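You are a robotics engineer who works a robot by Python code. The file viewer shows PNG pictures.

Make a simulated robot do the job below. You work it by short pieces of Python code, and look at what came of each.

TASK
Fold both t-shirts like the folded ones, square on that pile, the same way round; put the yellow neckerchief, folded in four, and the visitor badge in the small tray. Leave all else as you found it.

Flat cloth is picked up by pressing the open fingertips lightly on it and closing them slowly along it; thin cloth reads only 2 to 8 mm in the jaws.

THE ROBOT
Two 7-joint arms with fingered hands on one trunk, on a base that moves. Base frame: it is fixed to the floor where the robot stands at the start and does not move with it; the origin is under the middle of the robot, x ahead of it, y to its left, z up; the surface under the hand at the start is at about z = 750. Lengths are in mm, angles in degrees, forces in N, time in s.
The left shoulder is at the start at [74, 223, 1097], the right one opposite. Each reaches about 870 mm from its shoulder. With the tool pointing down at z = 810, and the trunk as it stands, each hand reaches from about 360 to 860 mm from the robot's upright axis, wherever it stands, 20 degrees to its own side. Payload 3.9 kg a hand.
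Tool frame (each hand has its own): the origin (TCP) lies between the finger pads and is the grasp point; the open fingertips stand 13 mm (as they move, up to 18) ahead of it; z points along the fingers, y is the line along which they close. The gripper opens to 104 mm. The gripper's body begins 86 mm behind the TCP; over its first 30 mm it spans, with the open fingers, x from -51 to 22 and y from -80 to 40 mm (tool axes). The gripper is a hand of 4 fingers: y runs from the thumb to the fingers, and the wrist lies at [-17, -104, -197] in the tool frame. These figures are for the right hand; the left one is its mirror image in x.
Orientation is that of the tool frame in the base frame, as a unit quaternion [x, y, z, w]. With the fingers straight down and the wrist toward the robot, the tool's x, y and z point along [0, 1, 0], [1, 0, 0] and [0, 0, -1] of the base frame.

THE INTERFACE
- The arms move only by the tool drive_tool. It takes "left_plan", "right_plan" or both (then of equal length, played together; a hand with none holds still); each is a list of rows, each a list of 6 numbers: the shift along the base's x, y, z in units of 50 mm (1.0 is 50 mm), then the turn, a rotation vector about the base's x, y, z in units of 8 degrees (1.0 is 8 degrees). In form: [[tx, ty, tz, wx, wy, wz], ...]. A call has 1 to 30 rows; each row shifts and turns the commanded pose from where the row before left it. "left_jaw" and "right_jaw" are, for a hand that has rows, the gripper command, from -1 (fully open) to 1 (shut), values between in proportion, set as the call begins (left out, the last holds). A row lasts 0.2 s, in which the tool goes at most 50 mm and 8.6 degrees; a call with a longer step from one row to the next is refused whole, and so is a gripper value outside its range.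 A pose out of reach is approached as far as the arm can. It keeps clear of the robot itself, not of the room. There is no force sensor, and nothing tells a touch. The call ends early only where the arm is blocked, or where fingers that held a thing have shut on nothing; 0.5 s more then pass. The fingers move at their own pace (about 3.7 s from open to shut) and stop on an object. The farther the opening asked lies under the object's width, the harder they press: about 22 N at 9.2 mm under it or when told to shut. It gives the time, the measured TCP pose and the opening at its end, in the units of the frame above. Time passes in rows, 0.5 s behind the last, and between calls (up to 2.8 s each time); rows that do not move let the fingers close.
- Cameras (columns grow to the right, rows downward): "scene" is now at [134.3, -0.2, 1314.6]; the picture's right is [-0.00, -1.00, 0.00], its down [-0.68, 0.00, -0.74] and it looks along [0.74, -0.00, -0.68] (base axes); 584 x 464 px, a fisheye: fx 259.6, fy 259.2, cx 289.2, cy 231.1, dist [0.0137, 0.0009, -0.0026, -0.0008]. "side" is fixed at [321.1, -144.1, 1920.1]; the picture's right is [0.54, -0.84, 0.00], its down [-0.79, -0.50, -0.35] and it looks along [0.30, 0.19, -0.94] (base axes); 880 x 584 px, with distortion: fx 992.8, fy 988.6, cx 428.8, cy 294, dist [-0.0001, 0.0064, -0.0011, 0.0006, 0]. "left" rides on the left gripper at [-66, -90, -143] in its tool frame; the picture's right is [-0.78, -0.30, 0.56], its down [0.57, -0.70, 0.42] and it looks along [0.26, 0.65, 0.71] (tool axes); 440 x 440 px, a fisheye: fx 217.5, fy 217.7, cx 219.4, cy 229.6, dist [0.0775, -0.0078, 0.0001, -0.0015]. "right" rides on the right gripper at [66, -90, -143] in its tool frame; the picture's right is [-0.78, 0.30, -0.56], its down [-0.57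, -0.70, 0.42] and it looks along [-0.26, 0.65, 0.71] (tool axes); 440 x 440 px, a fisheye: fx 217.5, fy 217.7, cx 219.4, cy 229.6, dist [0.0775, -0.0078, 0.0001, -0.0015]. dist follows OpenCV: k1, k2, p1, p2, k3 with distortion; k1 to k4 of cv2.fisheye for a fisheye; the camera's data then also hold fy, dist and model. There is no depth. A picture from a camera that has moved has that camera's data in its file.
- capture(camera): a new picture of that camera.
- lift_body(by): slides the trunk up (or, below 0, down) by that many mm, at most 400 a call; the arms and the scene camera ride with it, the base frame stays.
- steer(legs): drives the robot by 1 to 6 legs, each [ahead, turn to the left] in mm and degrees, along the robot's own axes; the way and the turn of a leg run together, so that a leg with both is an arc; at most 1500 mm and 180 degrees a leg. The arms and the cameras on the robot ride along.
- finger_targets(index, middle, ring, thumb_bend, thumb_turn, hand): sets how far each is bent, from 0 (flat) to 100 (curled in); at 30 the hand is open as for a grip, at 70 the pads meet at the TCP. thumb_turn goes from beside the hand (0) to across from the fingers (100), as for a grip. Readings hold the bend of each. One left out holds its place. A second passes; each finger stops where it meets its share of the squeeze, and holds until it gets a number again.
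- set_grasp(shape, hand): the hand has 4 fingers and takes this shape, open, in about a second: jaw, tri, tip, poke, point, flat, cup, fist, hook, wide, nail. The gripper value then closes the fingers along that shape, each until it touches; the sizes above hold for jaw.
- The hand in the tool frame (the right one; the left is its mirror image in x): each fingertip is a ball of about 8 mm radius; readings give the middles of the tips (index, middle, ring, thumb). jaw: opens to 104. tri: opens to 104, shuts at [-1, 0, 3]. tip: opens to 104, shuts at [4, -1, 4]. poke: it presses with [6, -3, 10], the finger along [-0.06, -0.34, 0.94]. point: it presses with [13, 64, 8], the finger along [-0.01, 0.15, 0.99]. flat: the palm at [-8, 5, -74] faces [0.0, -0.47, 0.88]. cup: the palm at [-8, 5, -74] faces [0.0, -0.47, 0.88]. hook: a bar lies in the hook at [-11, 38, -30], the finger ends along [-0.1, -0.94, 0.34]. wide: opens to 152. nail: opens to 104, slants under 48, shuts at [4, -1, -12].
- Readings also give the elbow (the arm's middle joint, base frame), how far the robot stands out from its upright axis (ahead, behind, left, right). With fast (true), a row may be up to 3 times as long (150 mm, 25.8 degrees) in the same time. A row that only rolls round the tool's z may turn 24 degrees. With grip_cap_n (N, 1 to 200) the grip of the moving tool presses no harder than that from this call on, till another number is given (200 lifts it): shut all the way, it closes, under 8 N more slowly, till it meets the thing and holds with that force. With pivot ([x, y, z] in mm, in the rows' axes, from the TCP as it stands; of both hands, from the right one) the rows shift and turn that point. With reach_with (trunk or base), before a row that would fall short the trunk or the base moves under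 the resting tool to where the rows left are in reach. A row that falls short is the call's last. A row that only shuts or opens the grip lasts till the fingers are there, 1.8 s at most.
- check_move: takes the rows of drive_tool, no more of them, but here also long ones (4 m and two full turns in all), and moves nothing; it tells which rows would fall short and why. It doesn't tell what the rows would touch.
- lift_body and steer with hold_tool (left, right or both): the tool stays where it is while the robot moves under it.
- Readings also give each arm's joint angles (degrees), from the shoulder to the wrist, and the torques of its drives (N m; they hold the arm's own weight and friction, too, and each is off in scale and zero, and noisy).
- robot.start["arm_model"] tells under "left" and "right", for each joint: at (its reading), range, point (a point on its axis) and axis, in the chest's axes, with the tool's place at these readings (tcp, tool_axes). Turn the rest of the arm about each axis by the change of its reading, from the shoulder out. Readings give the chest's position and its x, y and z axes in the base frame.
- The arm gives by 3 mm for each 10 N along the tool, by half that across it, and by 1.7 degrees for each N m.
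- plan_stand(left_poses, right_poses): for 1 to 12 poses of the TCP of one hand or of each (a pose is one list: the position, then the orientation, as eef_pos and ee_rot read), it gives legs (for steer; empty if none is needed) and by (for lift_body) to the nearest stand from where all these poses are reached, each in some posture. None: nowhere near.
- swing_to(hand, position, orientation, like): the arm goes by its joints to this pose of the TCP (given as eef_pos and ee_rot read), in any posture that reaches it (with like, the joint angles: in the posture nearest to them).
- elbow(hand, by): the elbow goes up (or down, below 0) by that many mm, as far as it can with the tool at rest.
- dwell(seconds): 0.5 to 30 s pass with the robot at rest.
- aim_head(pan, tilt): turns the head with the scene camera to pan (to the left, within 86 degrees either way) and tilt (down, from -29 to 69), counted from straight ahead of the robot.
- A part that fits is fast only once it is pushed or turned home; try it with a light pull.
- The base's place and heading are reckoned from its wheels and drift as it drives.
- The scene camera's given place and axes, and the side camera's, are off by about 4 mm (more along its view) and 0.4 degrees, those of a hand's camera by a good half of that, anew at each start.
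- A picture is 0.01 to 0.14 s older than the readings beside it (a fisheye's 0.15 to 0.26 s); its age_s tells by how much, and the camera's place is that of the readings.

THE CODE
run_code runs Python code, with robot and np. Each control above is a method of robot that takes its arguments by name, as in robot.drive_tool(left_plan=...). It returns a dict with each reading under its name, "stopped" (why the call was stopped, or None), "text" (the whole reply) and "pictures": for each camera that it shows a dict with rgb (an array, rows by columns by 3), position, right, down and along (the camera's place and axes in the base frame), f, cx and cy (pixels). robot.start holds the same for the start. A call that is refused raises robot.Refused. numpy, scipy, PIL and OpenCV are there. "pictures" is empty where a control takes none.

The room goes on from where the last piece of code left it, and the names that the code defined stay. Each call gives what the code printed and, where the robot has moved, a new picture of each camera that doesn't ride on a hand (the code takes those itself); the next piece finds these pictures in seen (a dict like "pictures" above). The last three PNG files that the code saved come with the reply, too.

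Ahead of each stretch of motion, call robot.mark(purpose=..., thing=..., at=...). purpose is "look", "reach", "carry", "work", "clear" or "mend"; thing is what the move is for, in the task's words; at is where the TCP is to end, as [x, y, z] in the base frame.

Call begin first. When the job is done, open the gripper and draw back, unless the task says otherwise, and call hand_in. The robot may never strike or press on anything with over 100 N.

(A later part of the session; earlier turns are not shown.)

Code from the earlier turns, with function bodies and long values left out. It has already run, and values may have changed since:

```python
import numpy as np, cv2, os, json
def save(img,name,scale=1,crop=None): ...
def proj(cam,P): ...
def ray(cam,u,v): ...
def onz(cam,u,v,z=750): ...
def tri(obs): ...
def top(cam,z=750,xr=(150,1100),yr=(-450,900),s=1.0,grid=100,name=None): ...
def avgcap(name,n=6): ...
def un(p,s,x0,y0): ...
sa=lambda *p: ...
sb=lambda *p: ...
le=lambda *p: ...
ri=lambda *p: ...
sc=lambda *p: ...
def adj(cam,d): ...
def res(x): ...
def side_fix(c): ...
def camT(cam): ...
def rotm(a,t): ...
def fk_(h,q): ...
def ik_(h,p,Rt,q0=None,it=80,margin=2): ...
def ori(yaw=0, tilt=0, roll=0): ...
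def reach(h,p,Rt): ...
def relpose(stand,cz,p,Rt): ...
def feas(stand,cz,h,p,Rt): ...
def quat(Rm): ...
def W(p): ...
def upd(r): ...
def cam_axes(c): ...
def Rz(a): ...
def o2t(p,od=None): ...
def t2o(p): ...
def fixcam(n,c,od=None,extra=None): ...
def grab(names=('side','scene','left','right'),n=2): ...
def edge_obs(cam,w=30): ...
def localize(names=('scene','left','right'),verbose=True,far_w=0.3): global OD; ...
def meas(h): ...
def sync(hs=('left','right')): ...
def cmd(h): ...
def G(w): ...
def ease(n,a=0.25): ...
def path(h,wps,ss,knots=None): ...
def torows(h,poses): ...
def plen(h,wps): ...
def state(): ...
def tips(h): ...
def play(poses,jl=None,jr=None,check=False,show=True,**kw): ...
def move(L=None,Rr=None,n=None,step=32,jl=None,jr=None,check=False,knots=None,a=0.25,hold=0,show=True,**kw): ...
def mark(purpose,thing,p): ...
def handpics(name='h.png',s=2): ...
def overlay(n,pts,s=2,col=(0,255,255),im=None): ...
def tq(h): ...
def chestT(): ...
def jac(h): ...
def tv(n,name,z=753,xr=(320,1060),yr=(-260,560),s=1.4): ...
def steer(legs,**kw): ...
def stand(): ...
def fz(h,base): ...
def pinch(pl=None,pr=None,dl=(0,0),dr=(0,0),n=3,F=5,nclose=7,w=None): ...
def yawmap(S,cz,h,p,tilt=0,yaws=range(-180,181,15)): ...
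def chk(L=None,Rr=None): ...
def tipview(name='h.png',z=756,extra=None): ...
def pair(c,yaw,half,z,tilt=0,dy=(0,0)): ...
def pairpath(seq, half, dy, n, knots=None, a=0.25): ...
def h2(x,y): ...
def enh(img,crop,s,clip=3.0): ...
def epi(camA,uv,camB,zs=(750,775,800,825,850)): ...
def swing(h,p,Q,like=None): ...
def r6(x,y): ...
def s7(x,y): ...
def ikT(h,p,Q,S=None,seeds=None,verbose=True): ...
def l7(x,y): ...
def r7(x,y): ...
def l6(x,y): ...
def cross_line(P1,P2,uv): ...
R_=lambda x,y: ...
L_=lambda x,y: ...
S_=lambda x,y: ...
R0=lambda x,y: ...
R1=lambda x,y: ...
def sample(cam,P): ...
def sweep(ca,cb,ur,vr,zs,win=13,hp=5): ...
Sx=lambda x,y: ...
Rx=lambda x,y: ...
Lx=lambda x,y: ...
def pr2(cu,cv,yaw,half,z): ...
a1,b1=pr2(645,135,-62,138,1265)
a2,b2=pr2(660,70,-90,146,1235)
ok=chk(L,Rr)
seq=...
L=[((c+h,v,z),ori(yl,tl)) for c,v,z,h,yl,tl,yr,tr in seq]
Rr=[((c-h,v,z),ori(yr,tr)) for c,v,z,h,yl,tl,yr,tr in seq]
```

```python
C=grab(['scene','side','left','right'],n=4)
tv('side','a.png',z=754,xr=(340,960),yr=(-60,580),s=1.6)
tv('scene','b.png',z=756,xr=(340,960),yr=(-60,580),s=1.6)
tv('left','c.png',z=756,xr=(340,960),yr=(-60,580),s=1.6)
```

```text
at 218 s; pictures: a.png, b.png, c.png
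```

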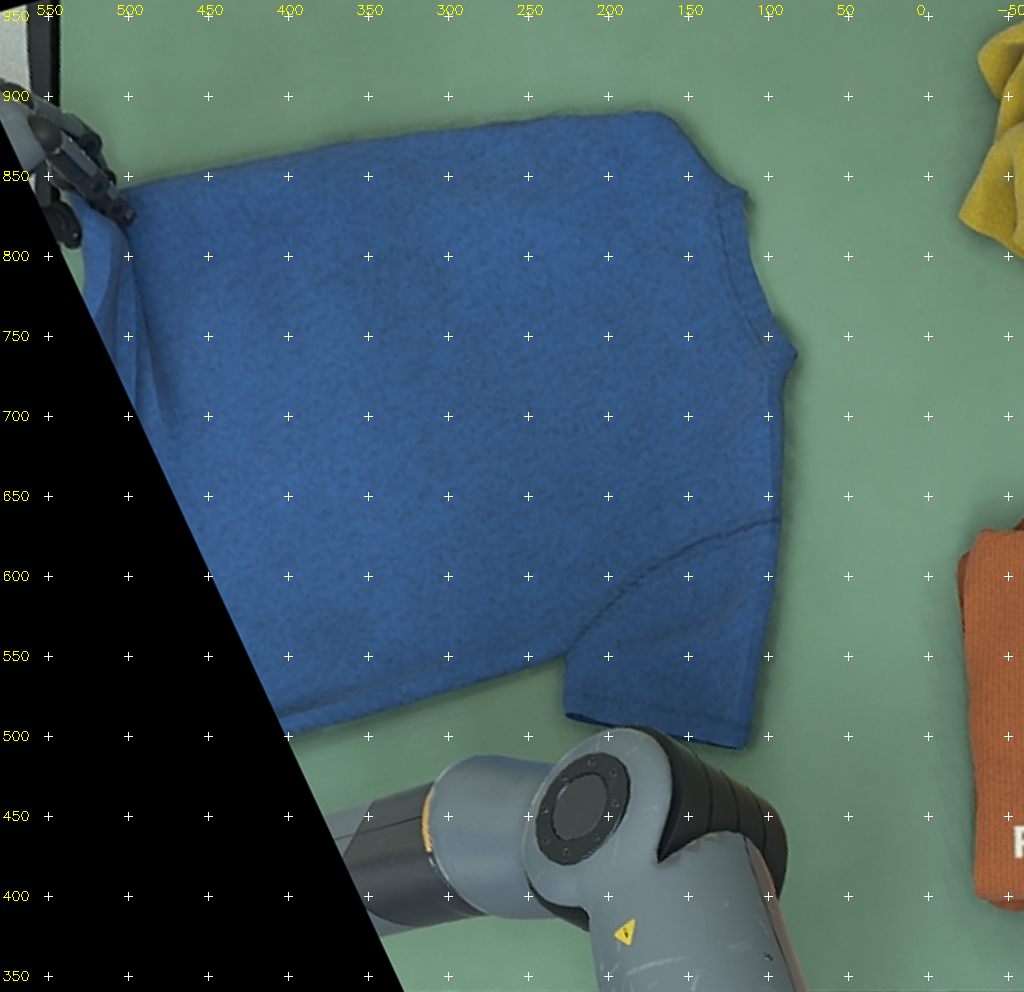

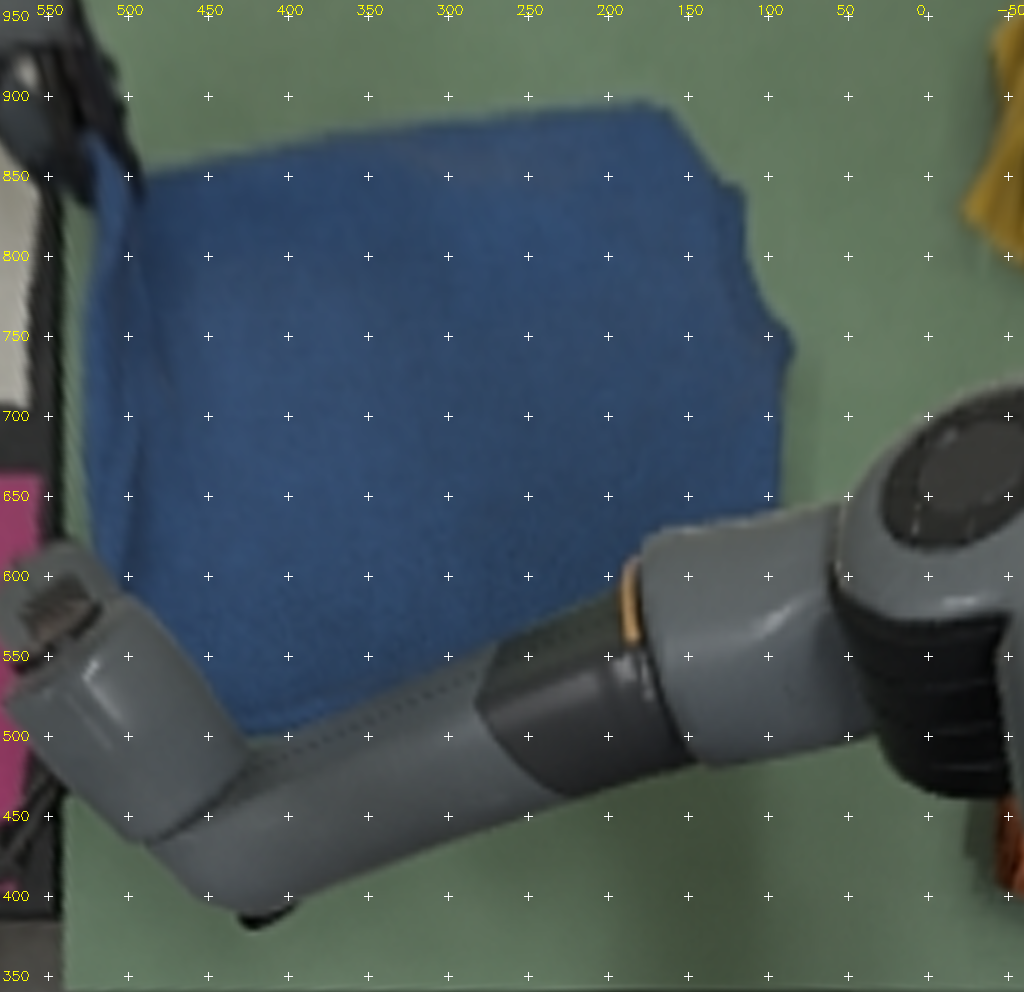

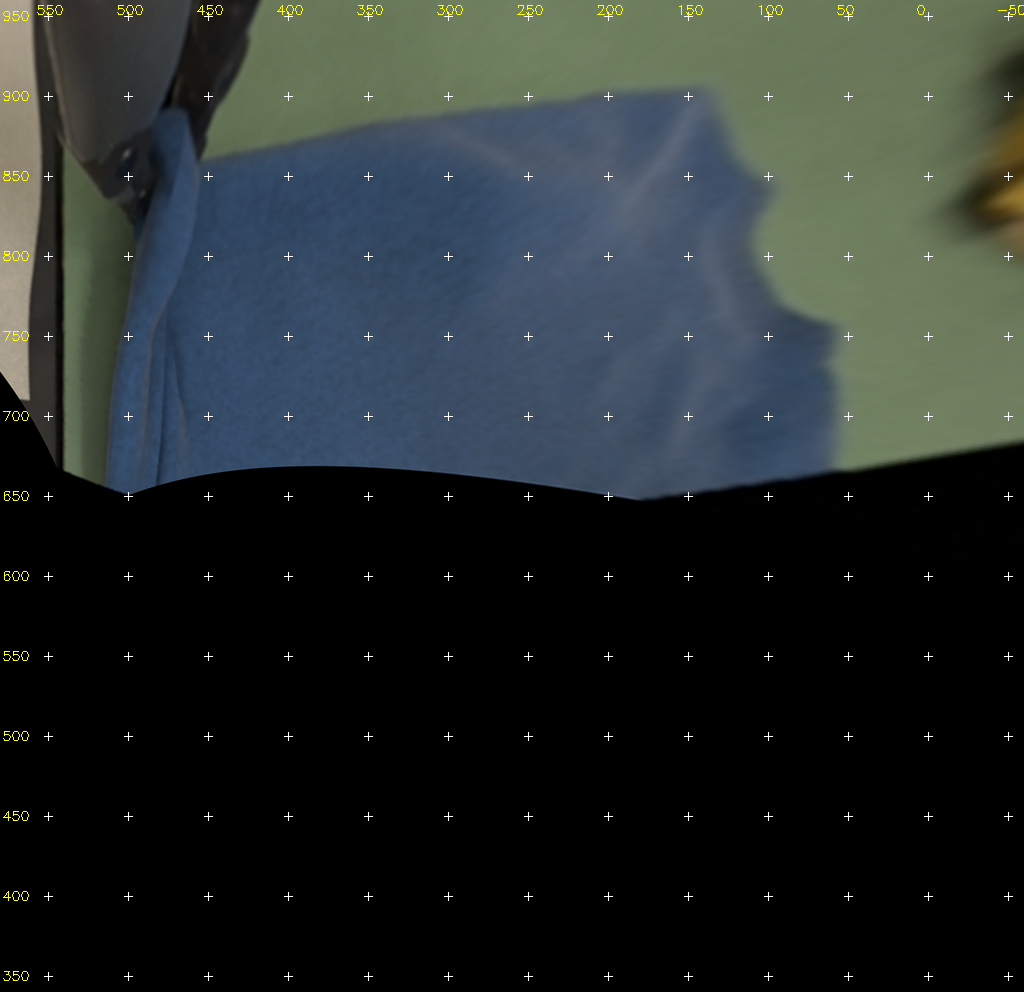

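```python
L=[((803,385,850),ori(-48,14)),((797,215,1005),ori(-62,22)),((795,75,1161),ori(-72,32))]
Rr=[((508,400,880),ori(28,6)),((505,220,1080),ori(12,-2)),((507,75,1255),ori(0,-8))]
mark('mend','blue t-shirt, hang it straight',(650,75,1208))
if chk(L,Rr):
    move(L,Rr,n=20,hold=3)
    C=grab(['scene','side','left','right'],n=1)
    handpics('hands.png')
    save(C['scene']['rgb'],'sc.png',2)
```

```text
every row is in reach
left [ 794.2   71.8 1162. ] err [-0.8 -3.2  1. ] rot err 0.5 w 0.0 q [78.2, 16.7, -25.2, 54.1, 88.4, -60.3, -37.5] tq [21.32, 5.97, 5.2, 5.71, 0.04, 0.98, 0.03]
right [ 507.    74.8 1254.3] err [-0.  -0.2 -0.7] rot err 0.3 w 0.0 q [96.9, 73.8, -46.7, 127.2, 99.7, -102.6, 77.1] tq [10.23, 1.5, 6.65, -2.74, -1.6, 0.19, 0.09]
at 224 s; pictures: scene, side, hands.png, sc.png
```

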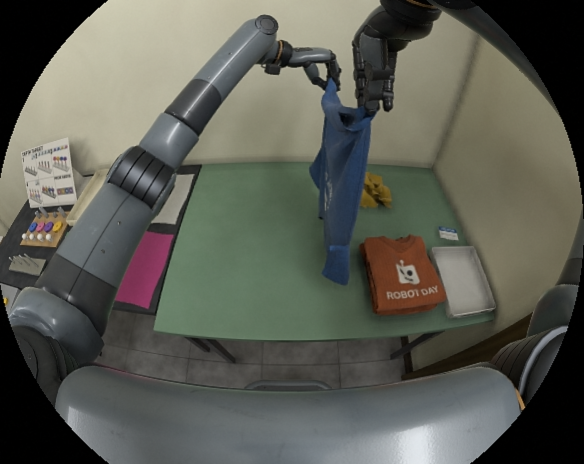

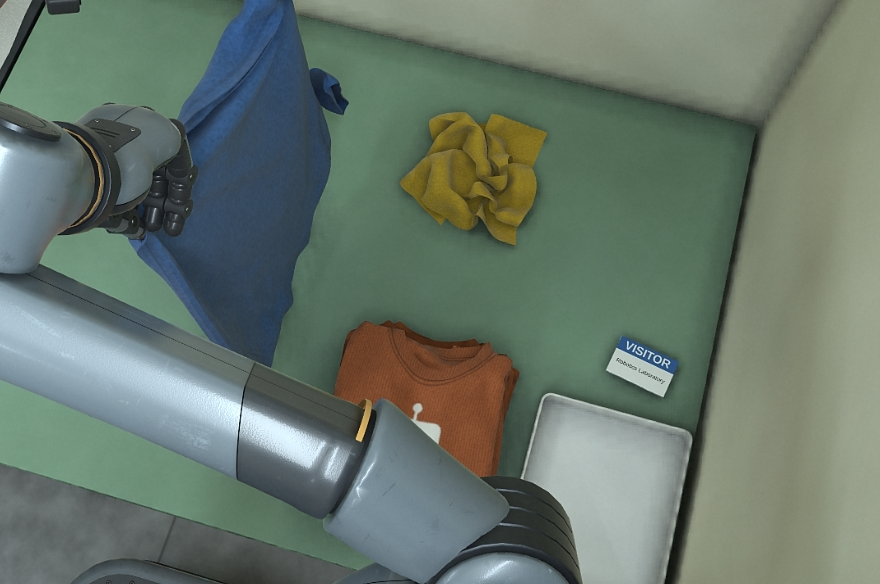

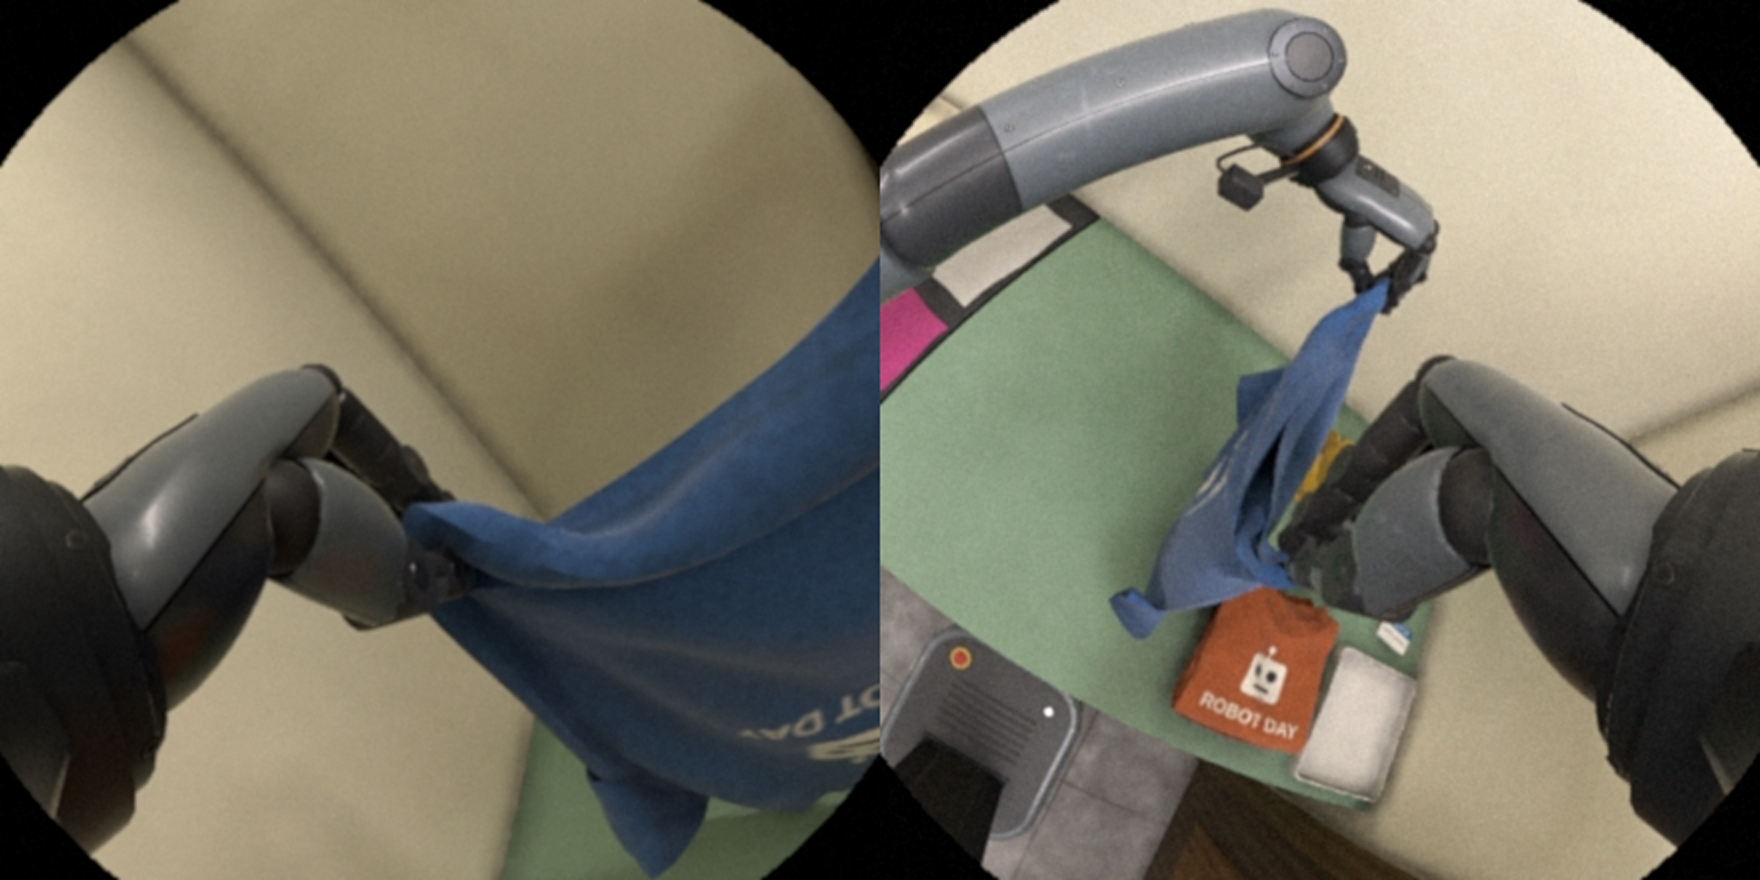

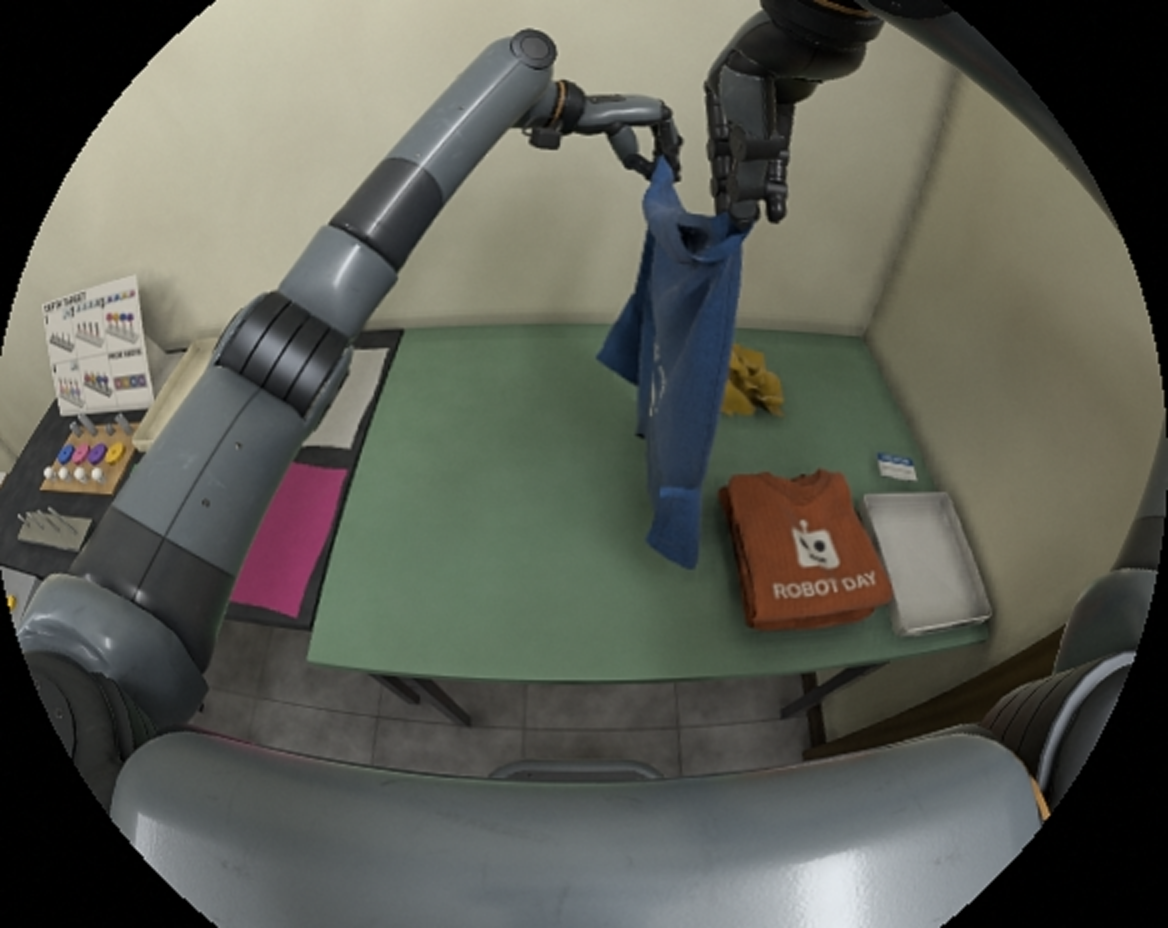

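```python
C=grab(['scene','side','left','right'],n=2)
save(enh(C['scene']['rgb'],(280,70,400,300),5),'sc.png')
save(enh(C['right']['rgb'],(90,120,280,340),5),'r.png')
save(enh(C['left']['rgb'],(190,200,440,440),4),'l.png')
```

```text
at 227 s; pictures: sc.png, r.png, l.png
```

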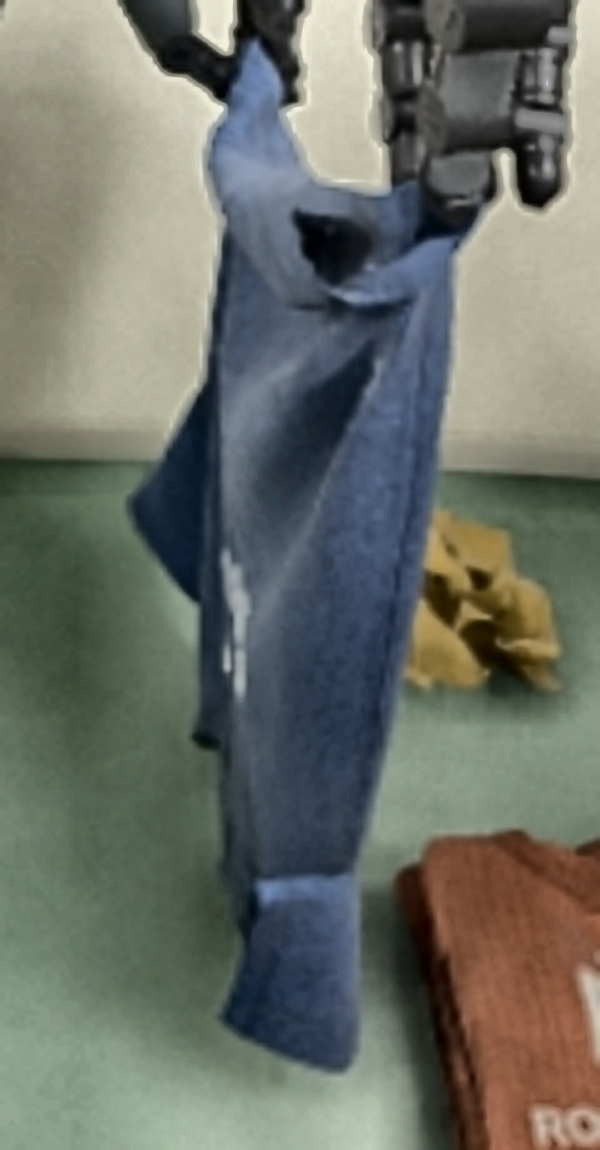

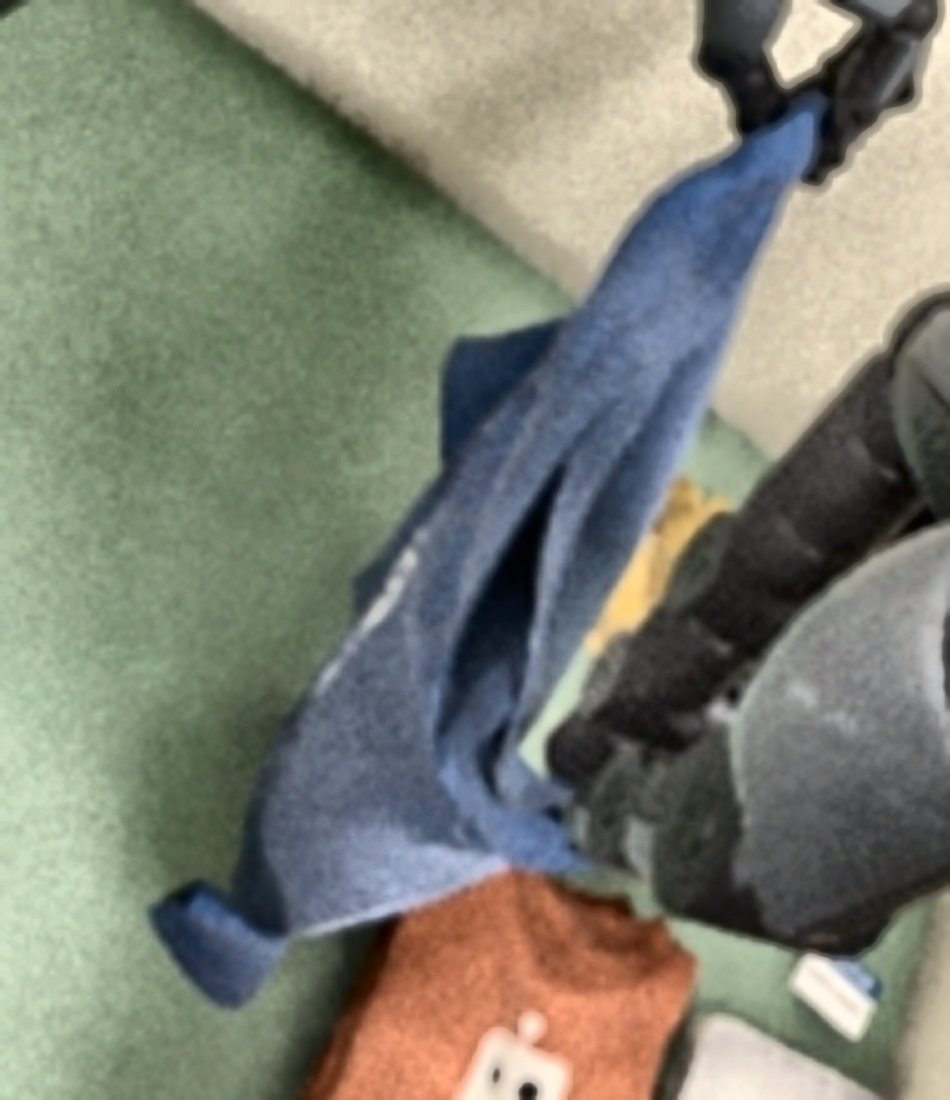

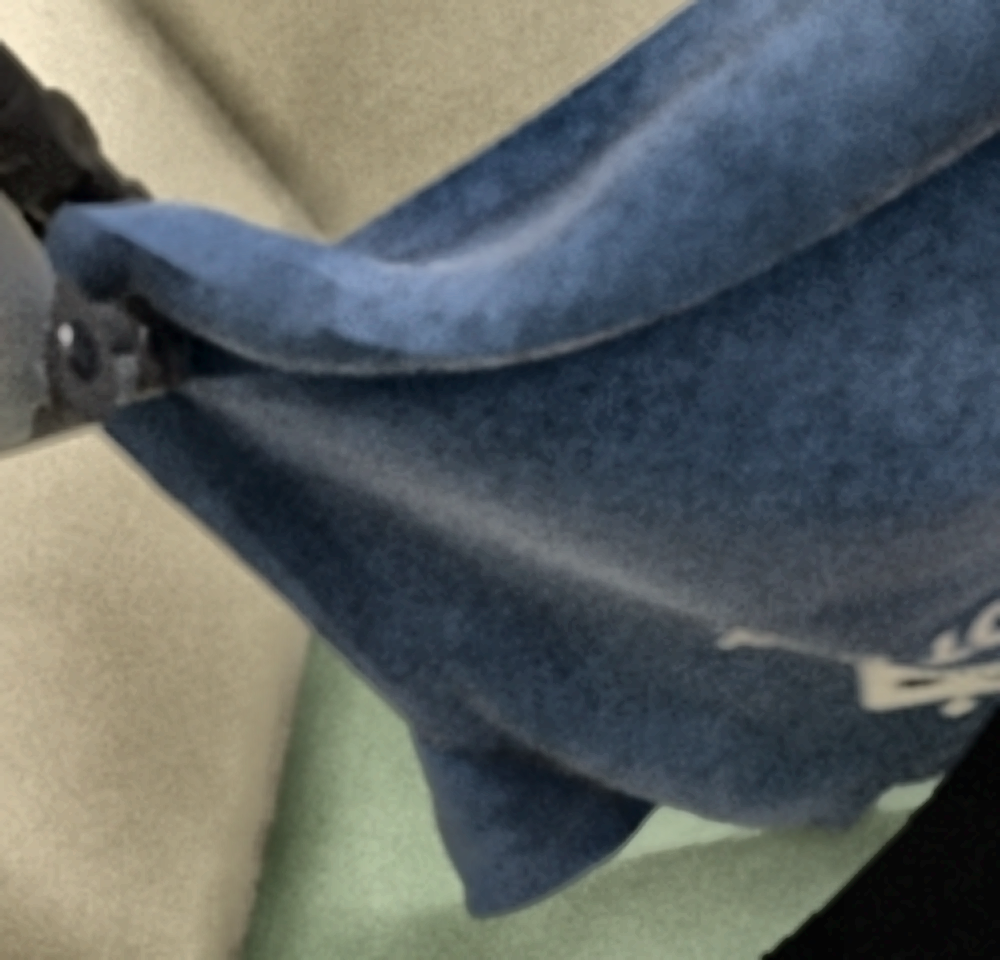

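```python
Sx=lambda x,y:(C['scene'],x/5+280,y/5+70)
Rx=lambda x,y:(C['right'],x/5+90,y/5+120)
Lx=lambda x,y:(C['left'],x/4+190,y/4+200)
for nm,o in (('far tip',[Sx(130,503),Rx(455,342),Lx(478,915)]),('far sh',[Sx(197,600),Rx(442,465),Lx(655,803)]),('far pit',[Sx(212,380),Lx(410,718)]),('neck far',[Sx(197,740),Rx(355,590),Lx(850,828)]),
             ('near tip',[Sx(222,1018),Rx(152,912)]),('near low',[Sx(258,883),Rx(198,885)]),('near pit',[Sx(355,875),Rx(288,937)]),('near sh',[Sx(345,1070),Rx(235,1005)])):
    p,e=tri(o); print(nm,np.round(p),np.round(e,1))
save(C['side']['rgb'],'s.png',1.5)
```

```text
far tip [853. 122. 854.] [1.9 2.6 2.6]
far sh [785.  80. 835.] [4.9 6.2 7.8]
far pit [835.  77. 965.] [3.1 3.1]
neck far [713.  83. 777.] [0.4 0.5 0.1]
near tip [478.  93. 847.] [0.6 0.6]
near low [490.  89. 944.] [0.8 0.8]
near pit [490.  47. 950.] [0.1 0.1]
near sh [460.  30. 824.] [0.3 0.3]
at 227 s; pictures: s.png
```

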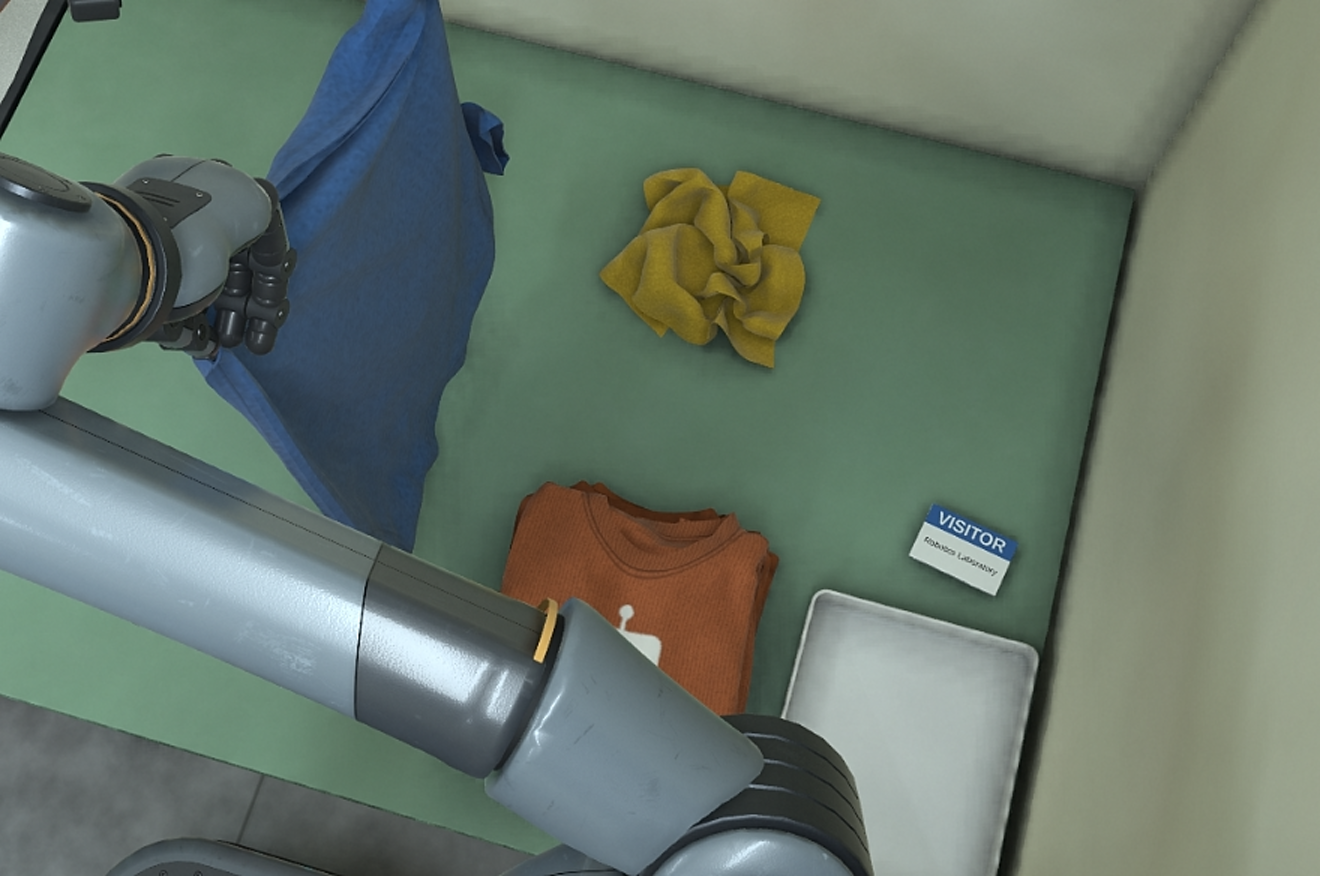

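```python
L=[((792,38,1178),ori(-72,32))]
Rr=[((497,45,1245),ori(0,-14))]
mark('work','blue t-shirt, lay it flat',(650,450,786))
if chk(L,Rr):
    move(L,Rr,n=5,hold=3)
    C=grab(['scene','side','left','right'],n=1)
    handpics('hands.png')
    save(C['scene']['rgb'],'sc.png',2)
```

```text
every row is in reach
left [ 790.9   34.5 1179. ] err [-1.1 -3.5  1. ] rot err 0.4 w 0.0 q [83.0, 12.8, -25.8, 48.9, 87.3, -58.7, -36.4] tq [21.43, 6.13, 4.98, 5.52, 0.0, 0.95, 0.05]
right [ 497.4   44.4 1244.4] err [ 0.4 -0.6 -0.6] rot err 0.1 w 0.0 q [93.7, 78.4, -44.7, 126.5, 105.8, -103.3, 73.3] tq [10.58, 2.52, 6.34, -2.99, -1.47, 0.18, 0.06]
at 229 s; pictures: scene, side, hands.png, sc.png
```

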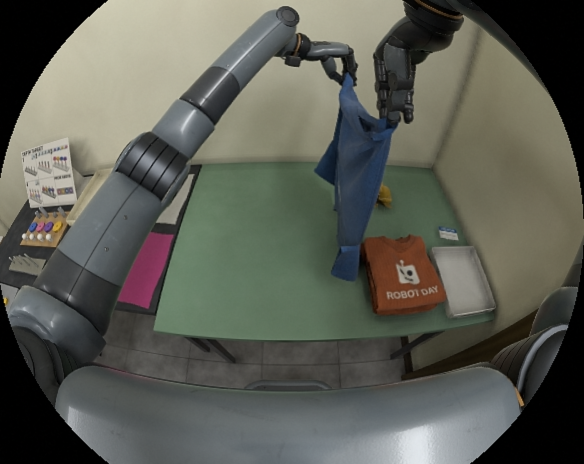

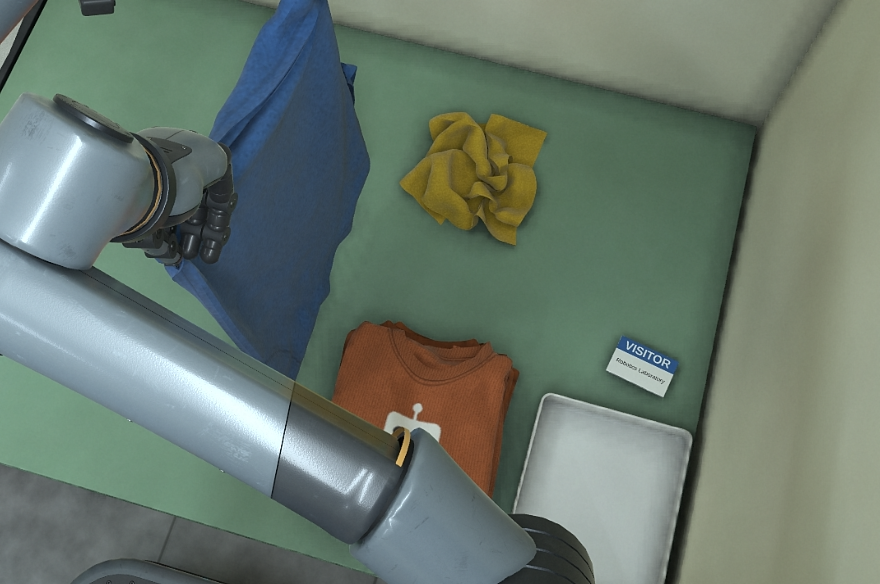

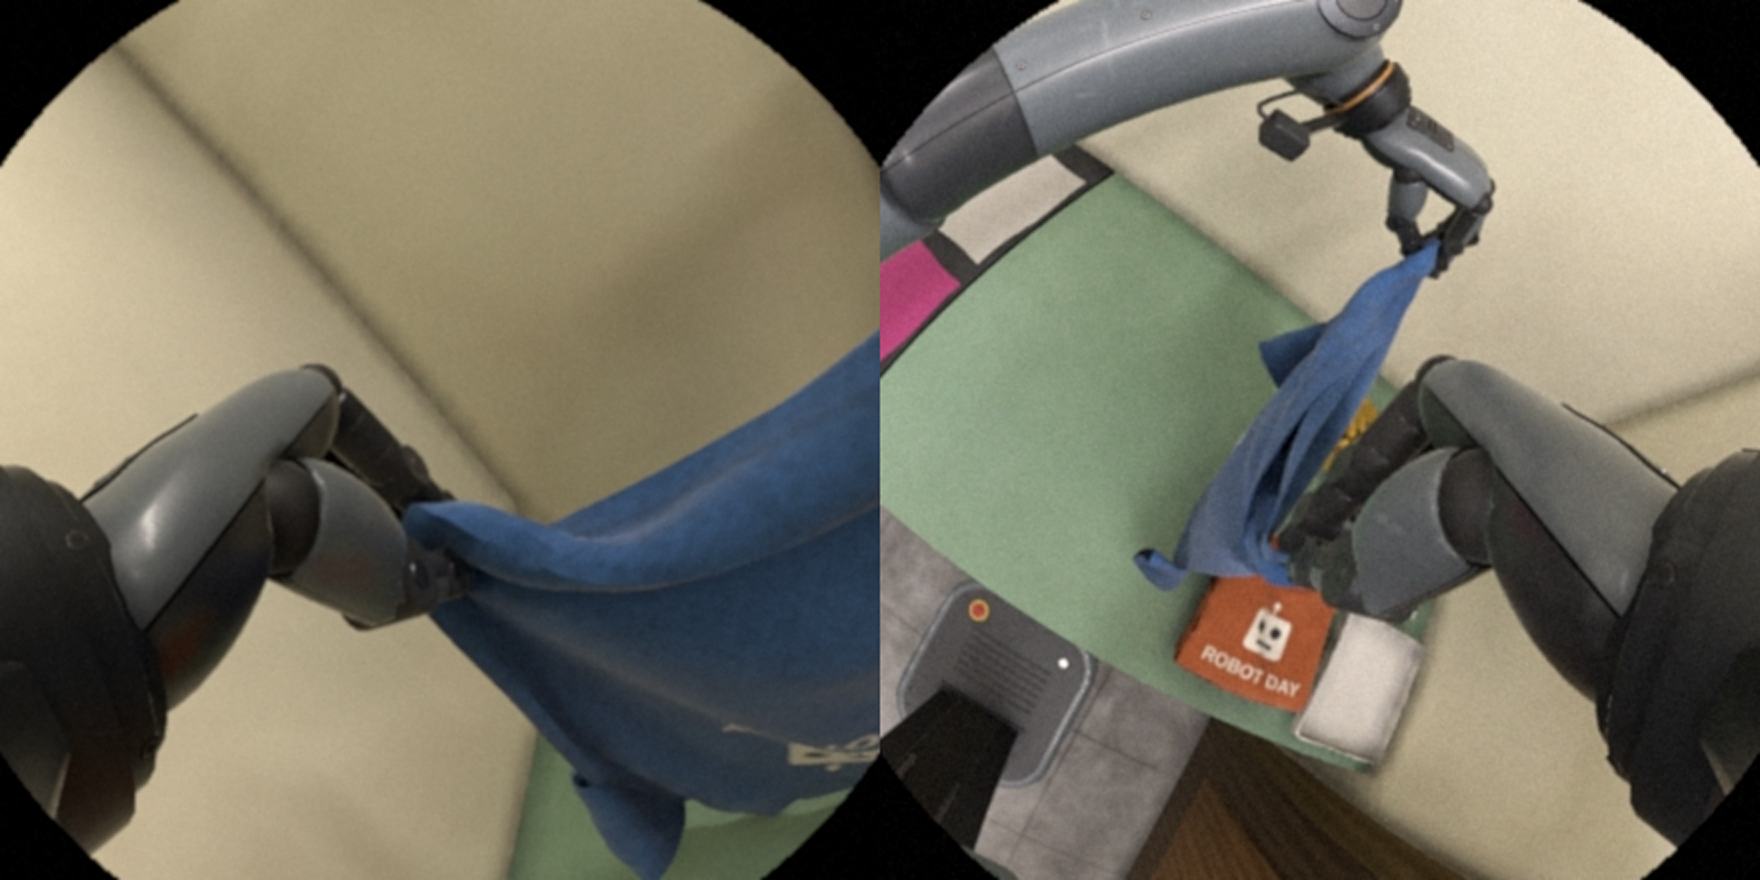

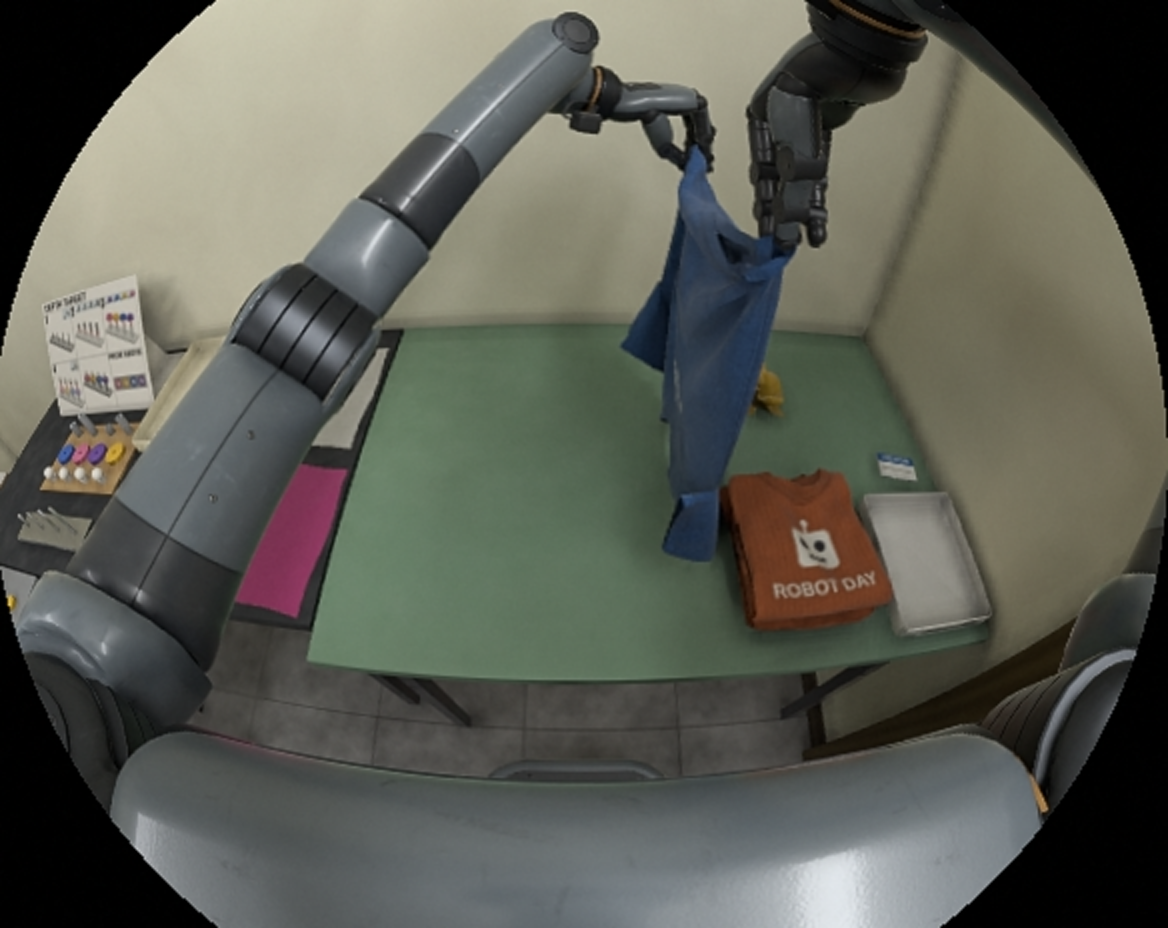

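```python
L=[((791,42,1138),ori(-72,30)),((788,170,1000),ori(-68,22)),((786,325,850),ori(-60,14)),((786,392,788),ori(-56,10))]
Rr=[((499,50,1226),ori(0,-12)),((497,195,1080),ori(10,-4)),((496,390,900),ori(26,5)),((496,486,786),ori(34,10))]
if chk(L,Rr):
    move(L,Rr,n=25,hold=0)
    C=grab(['scene','side','left','right'],n=2)
    handpics('hands.png')
    tv('side','a.png',z=754,xr=(340,960),yr=(-60,580),s=1.6)
    tv('scene','b.png',z=756,xr=(340,960),yr=(-60,580),s=1.6)
```

```text
every row is in reach
left [784.8 388.  789.3] err [-1.2 -4.   1.3] rot err 0.3 w 0.0 q [49.2, 29.4, -27.4, 44.8, 85.3, -57.0, -61.2] tq [20.45, 6.71, 4.45, 5.26, 0.09, 0.44, 0.0]
right [496.4 486.2 785.3] err [ 0.4  0.2 -0.7] rot err 0.3 w 0.0 q [71.7, -5.7, -103.0, 73.9, 17.4, -56.2, 96.6] tq [11.39, -2.55, 7.12, 2.65, -1.48, 0.19, 0.13]
at 238 s; pictures: scene, side, hands.png, a.png, b.png
```

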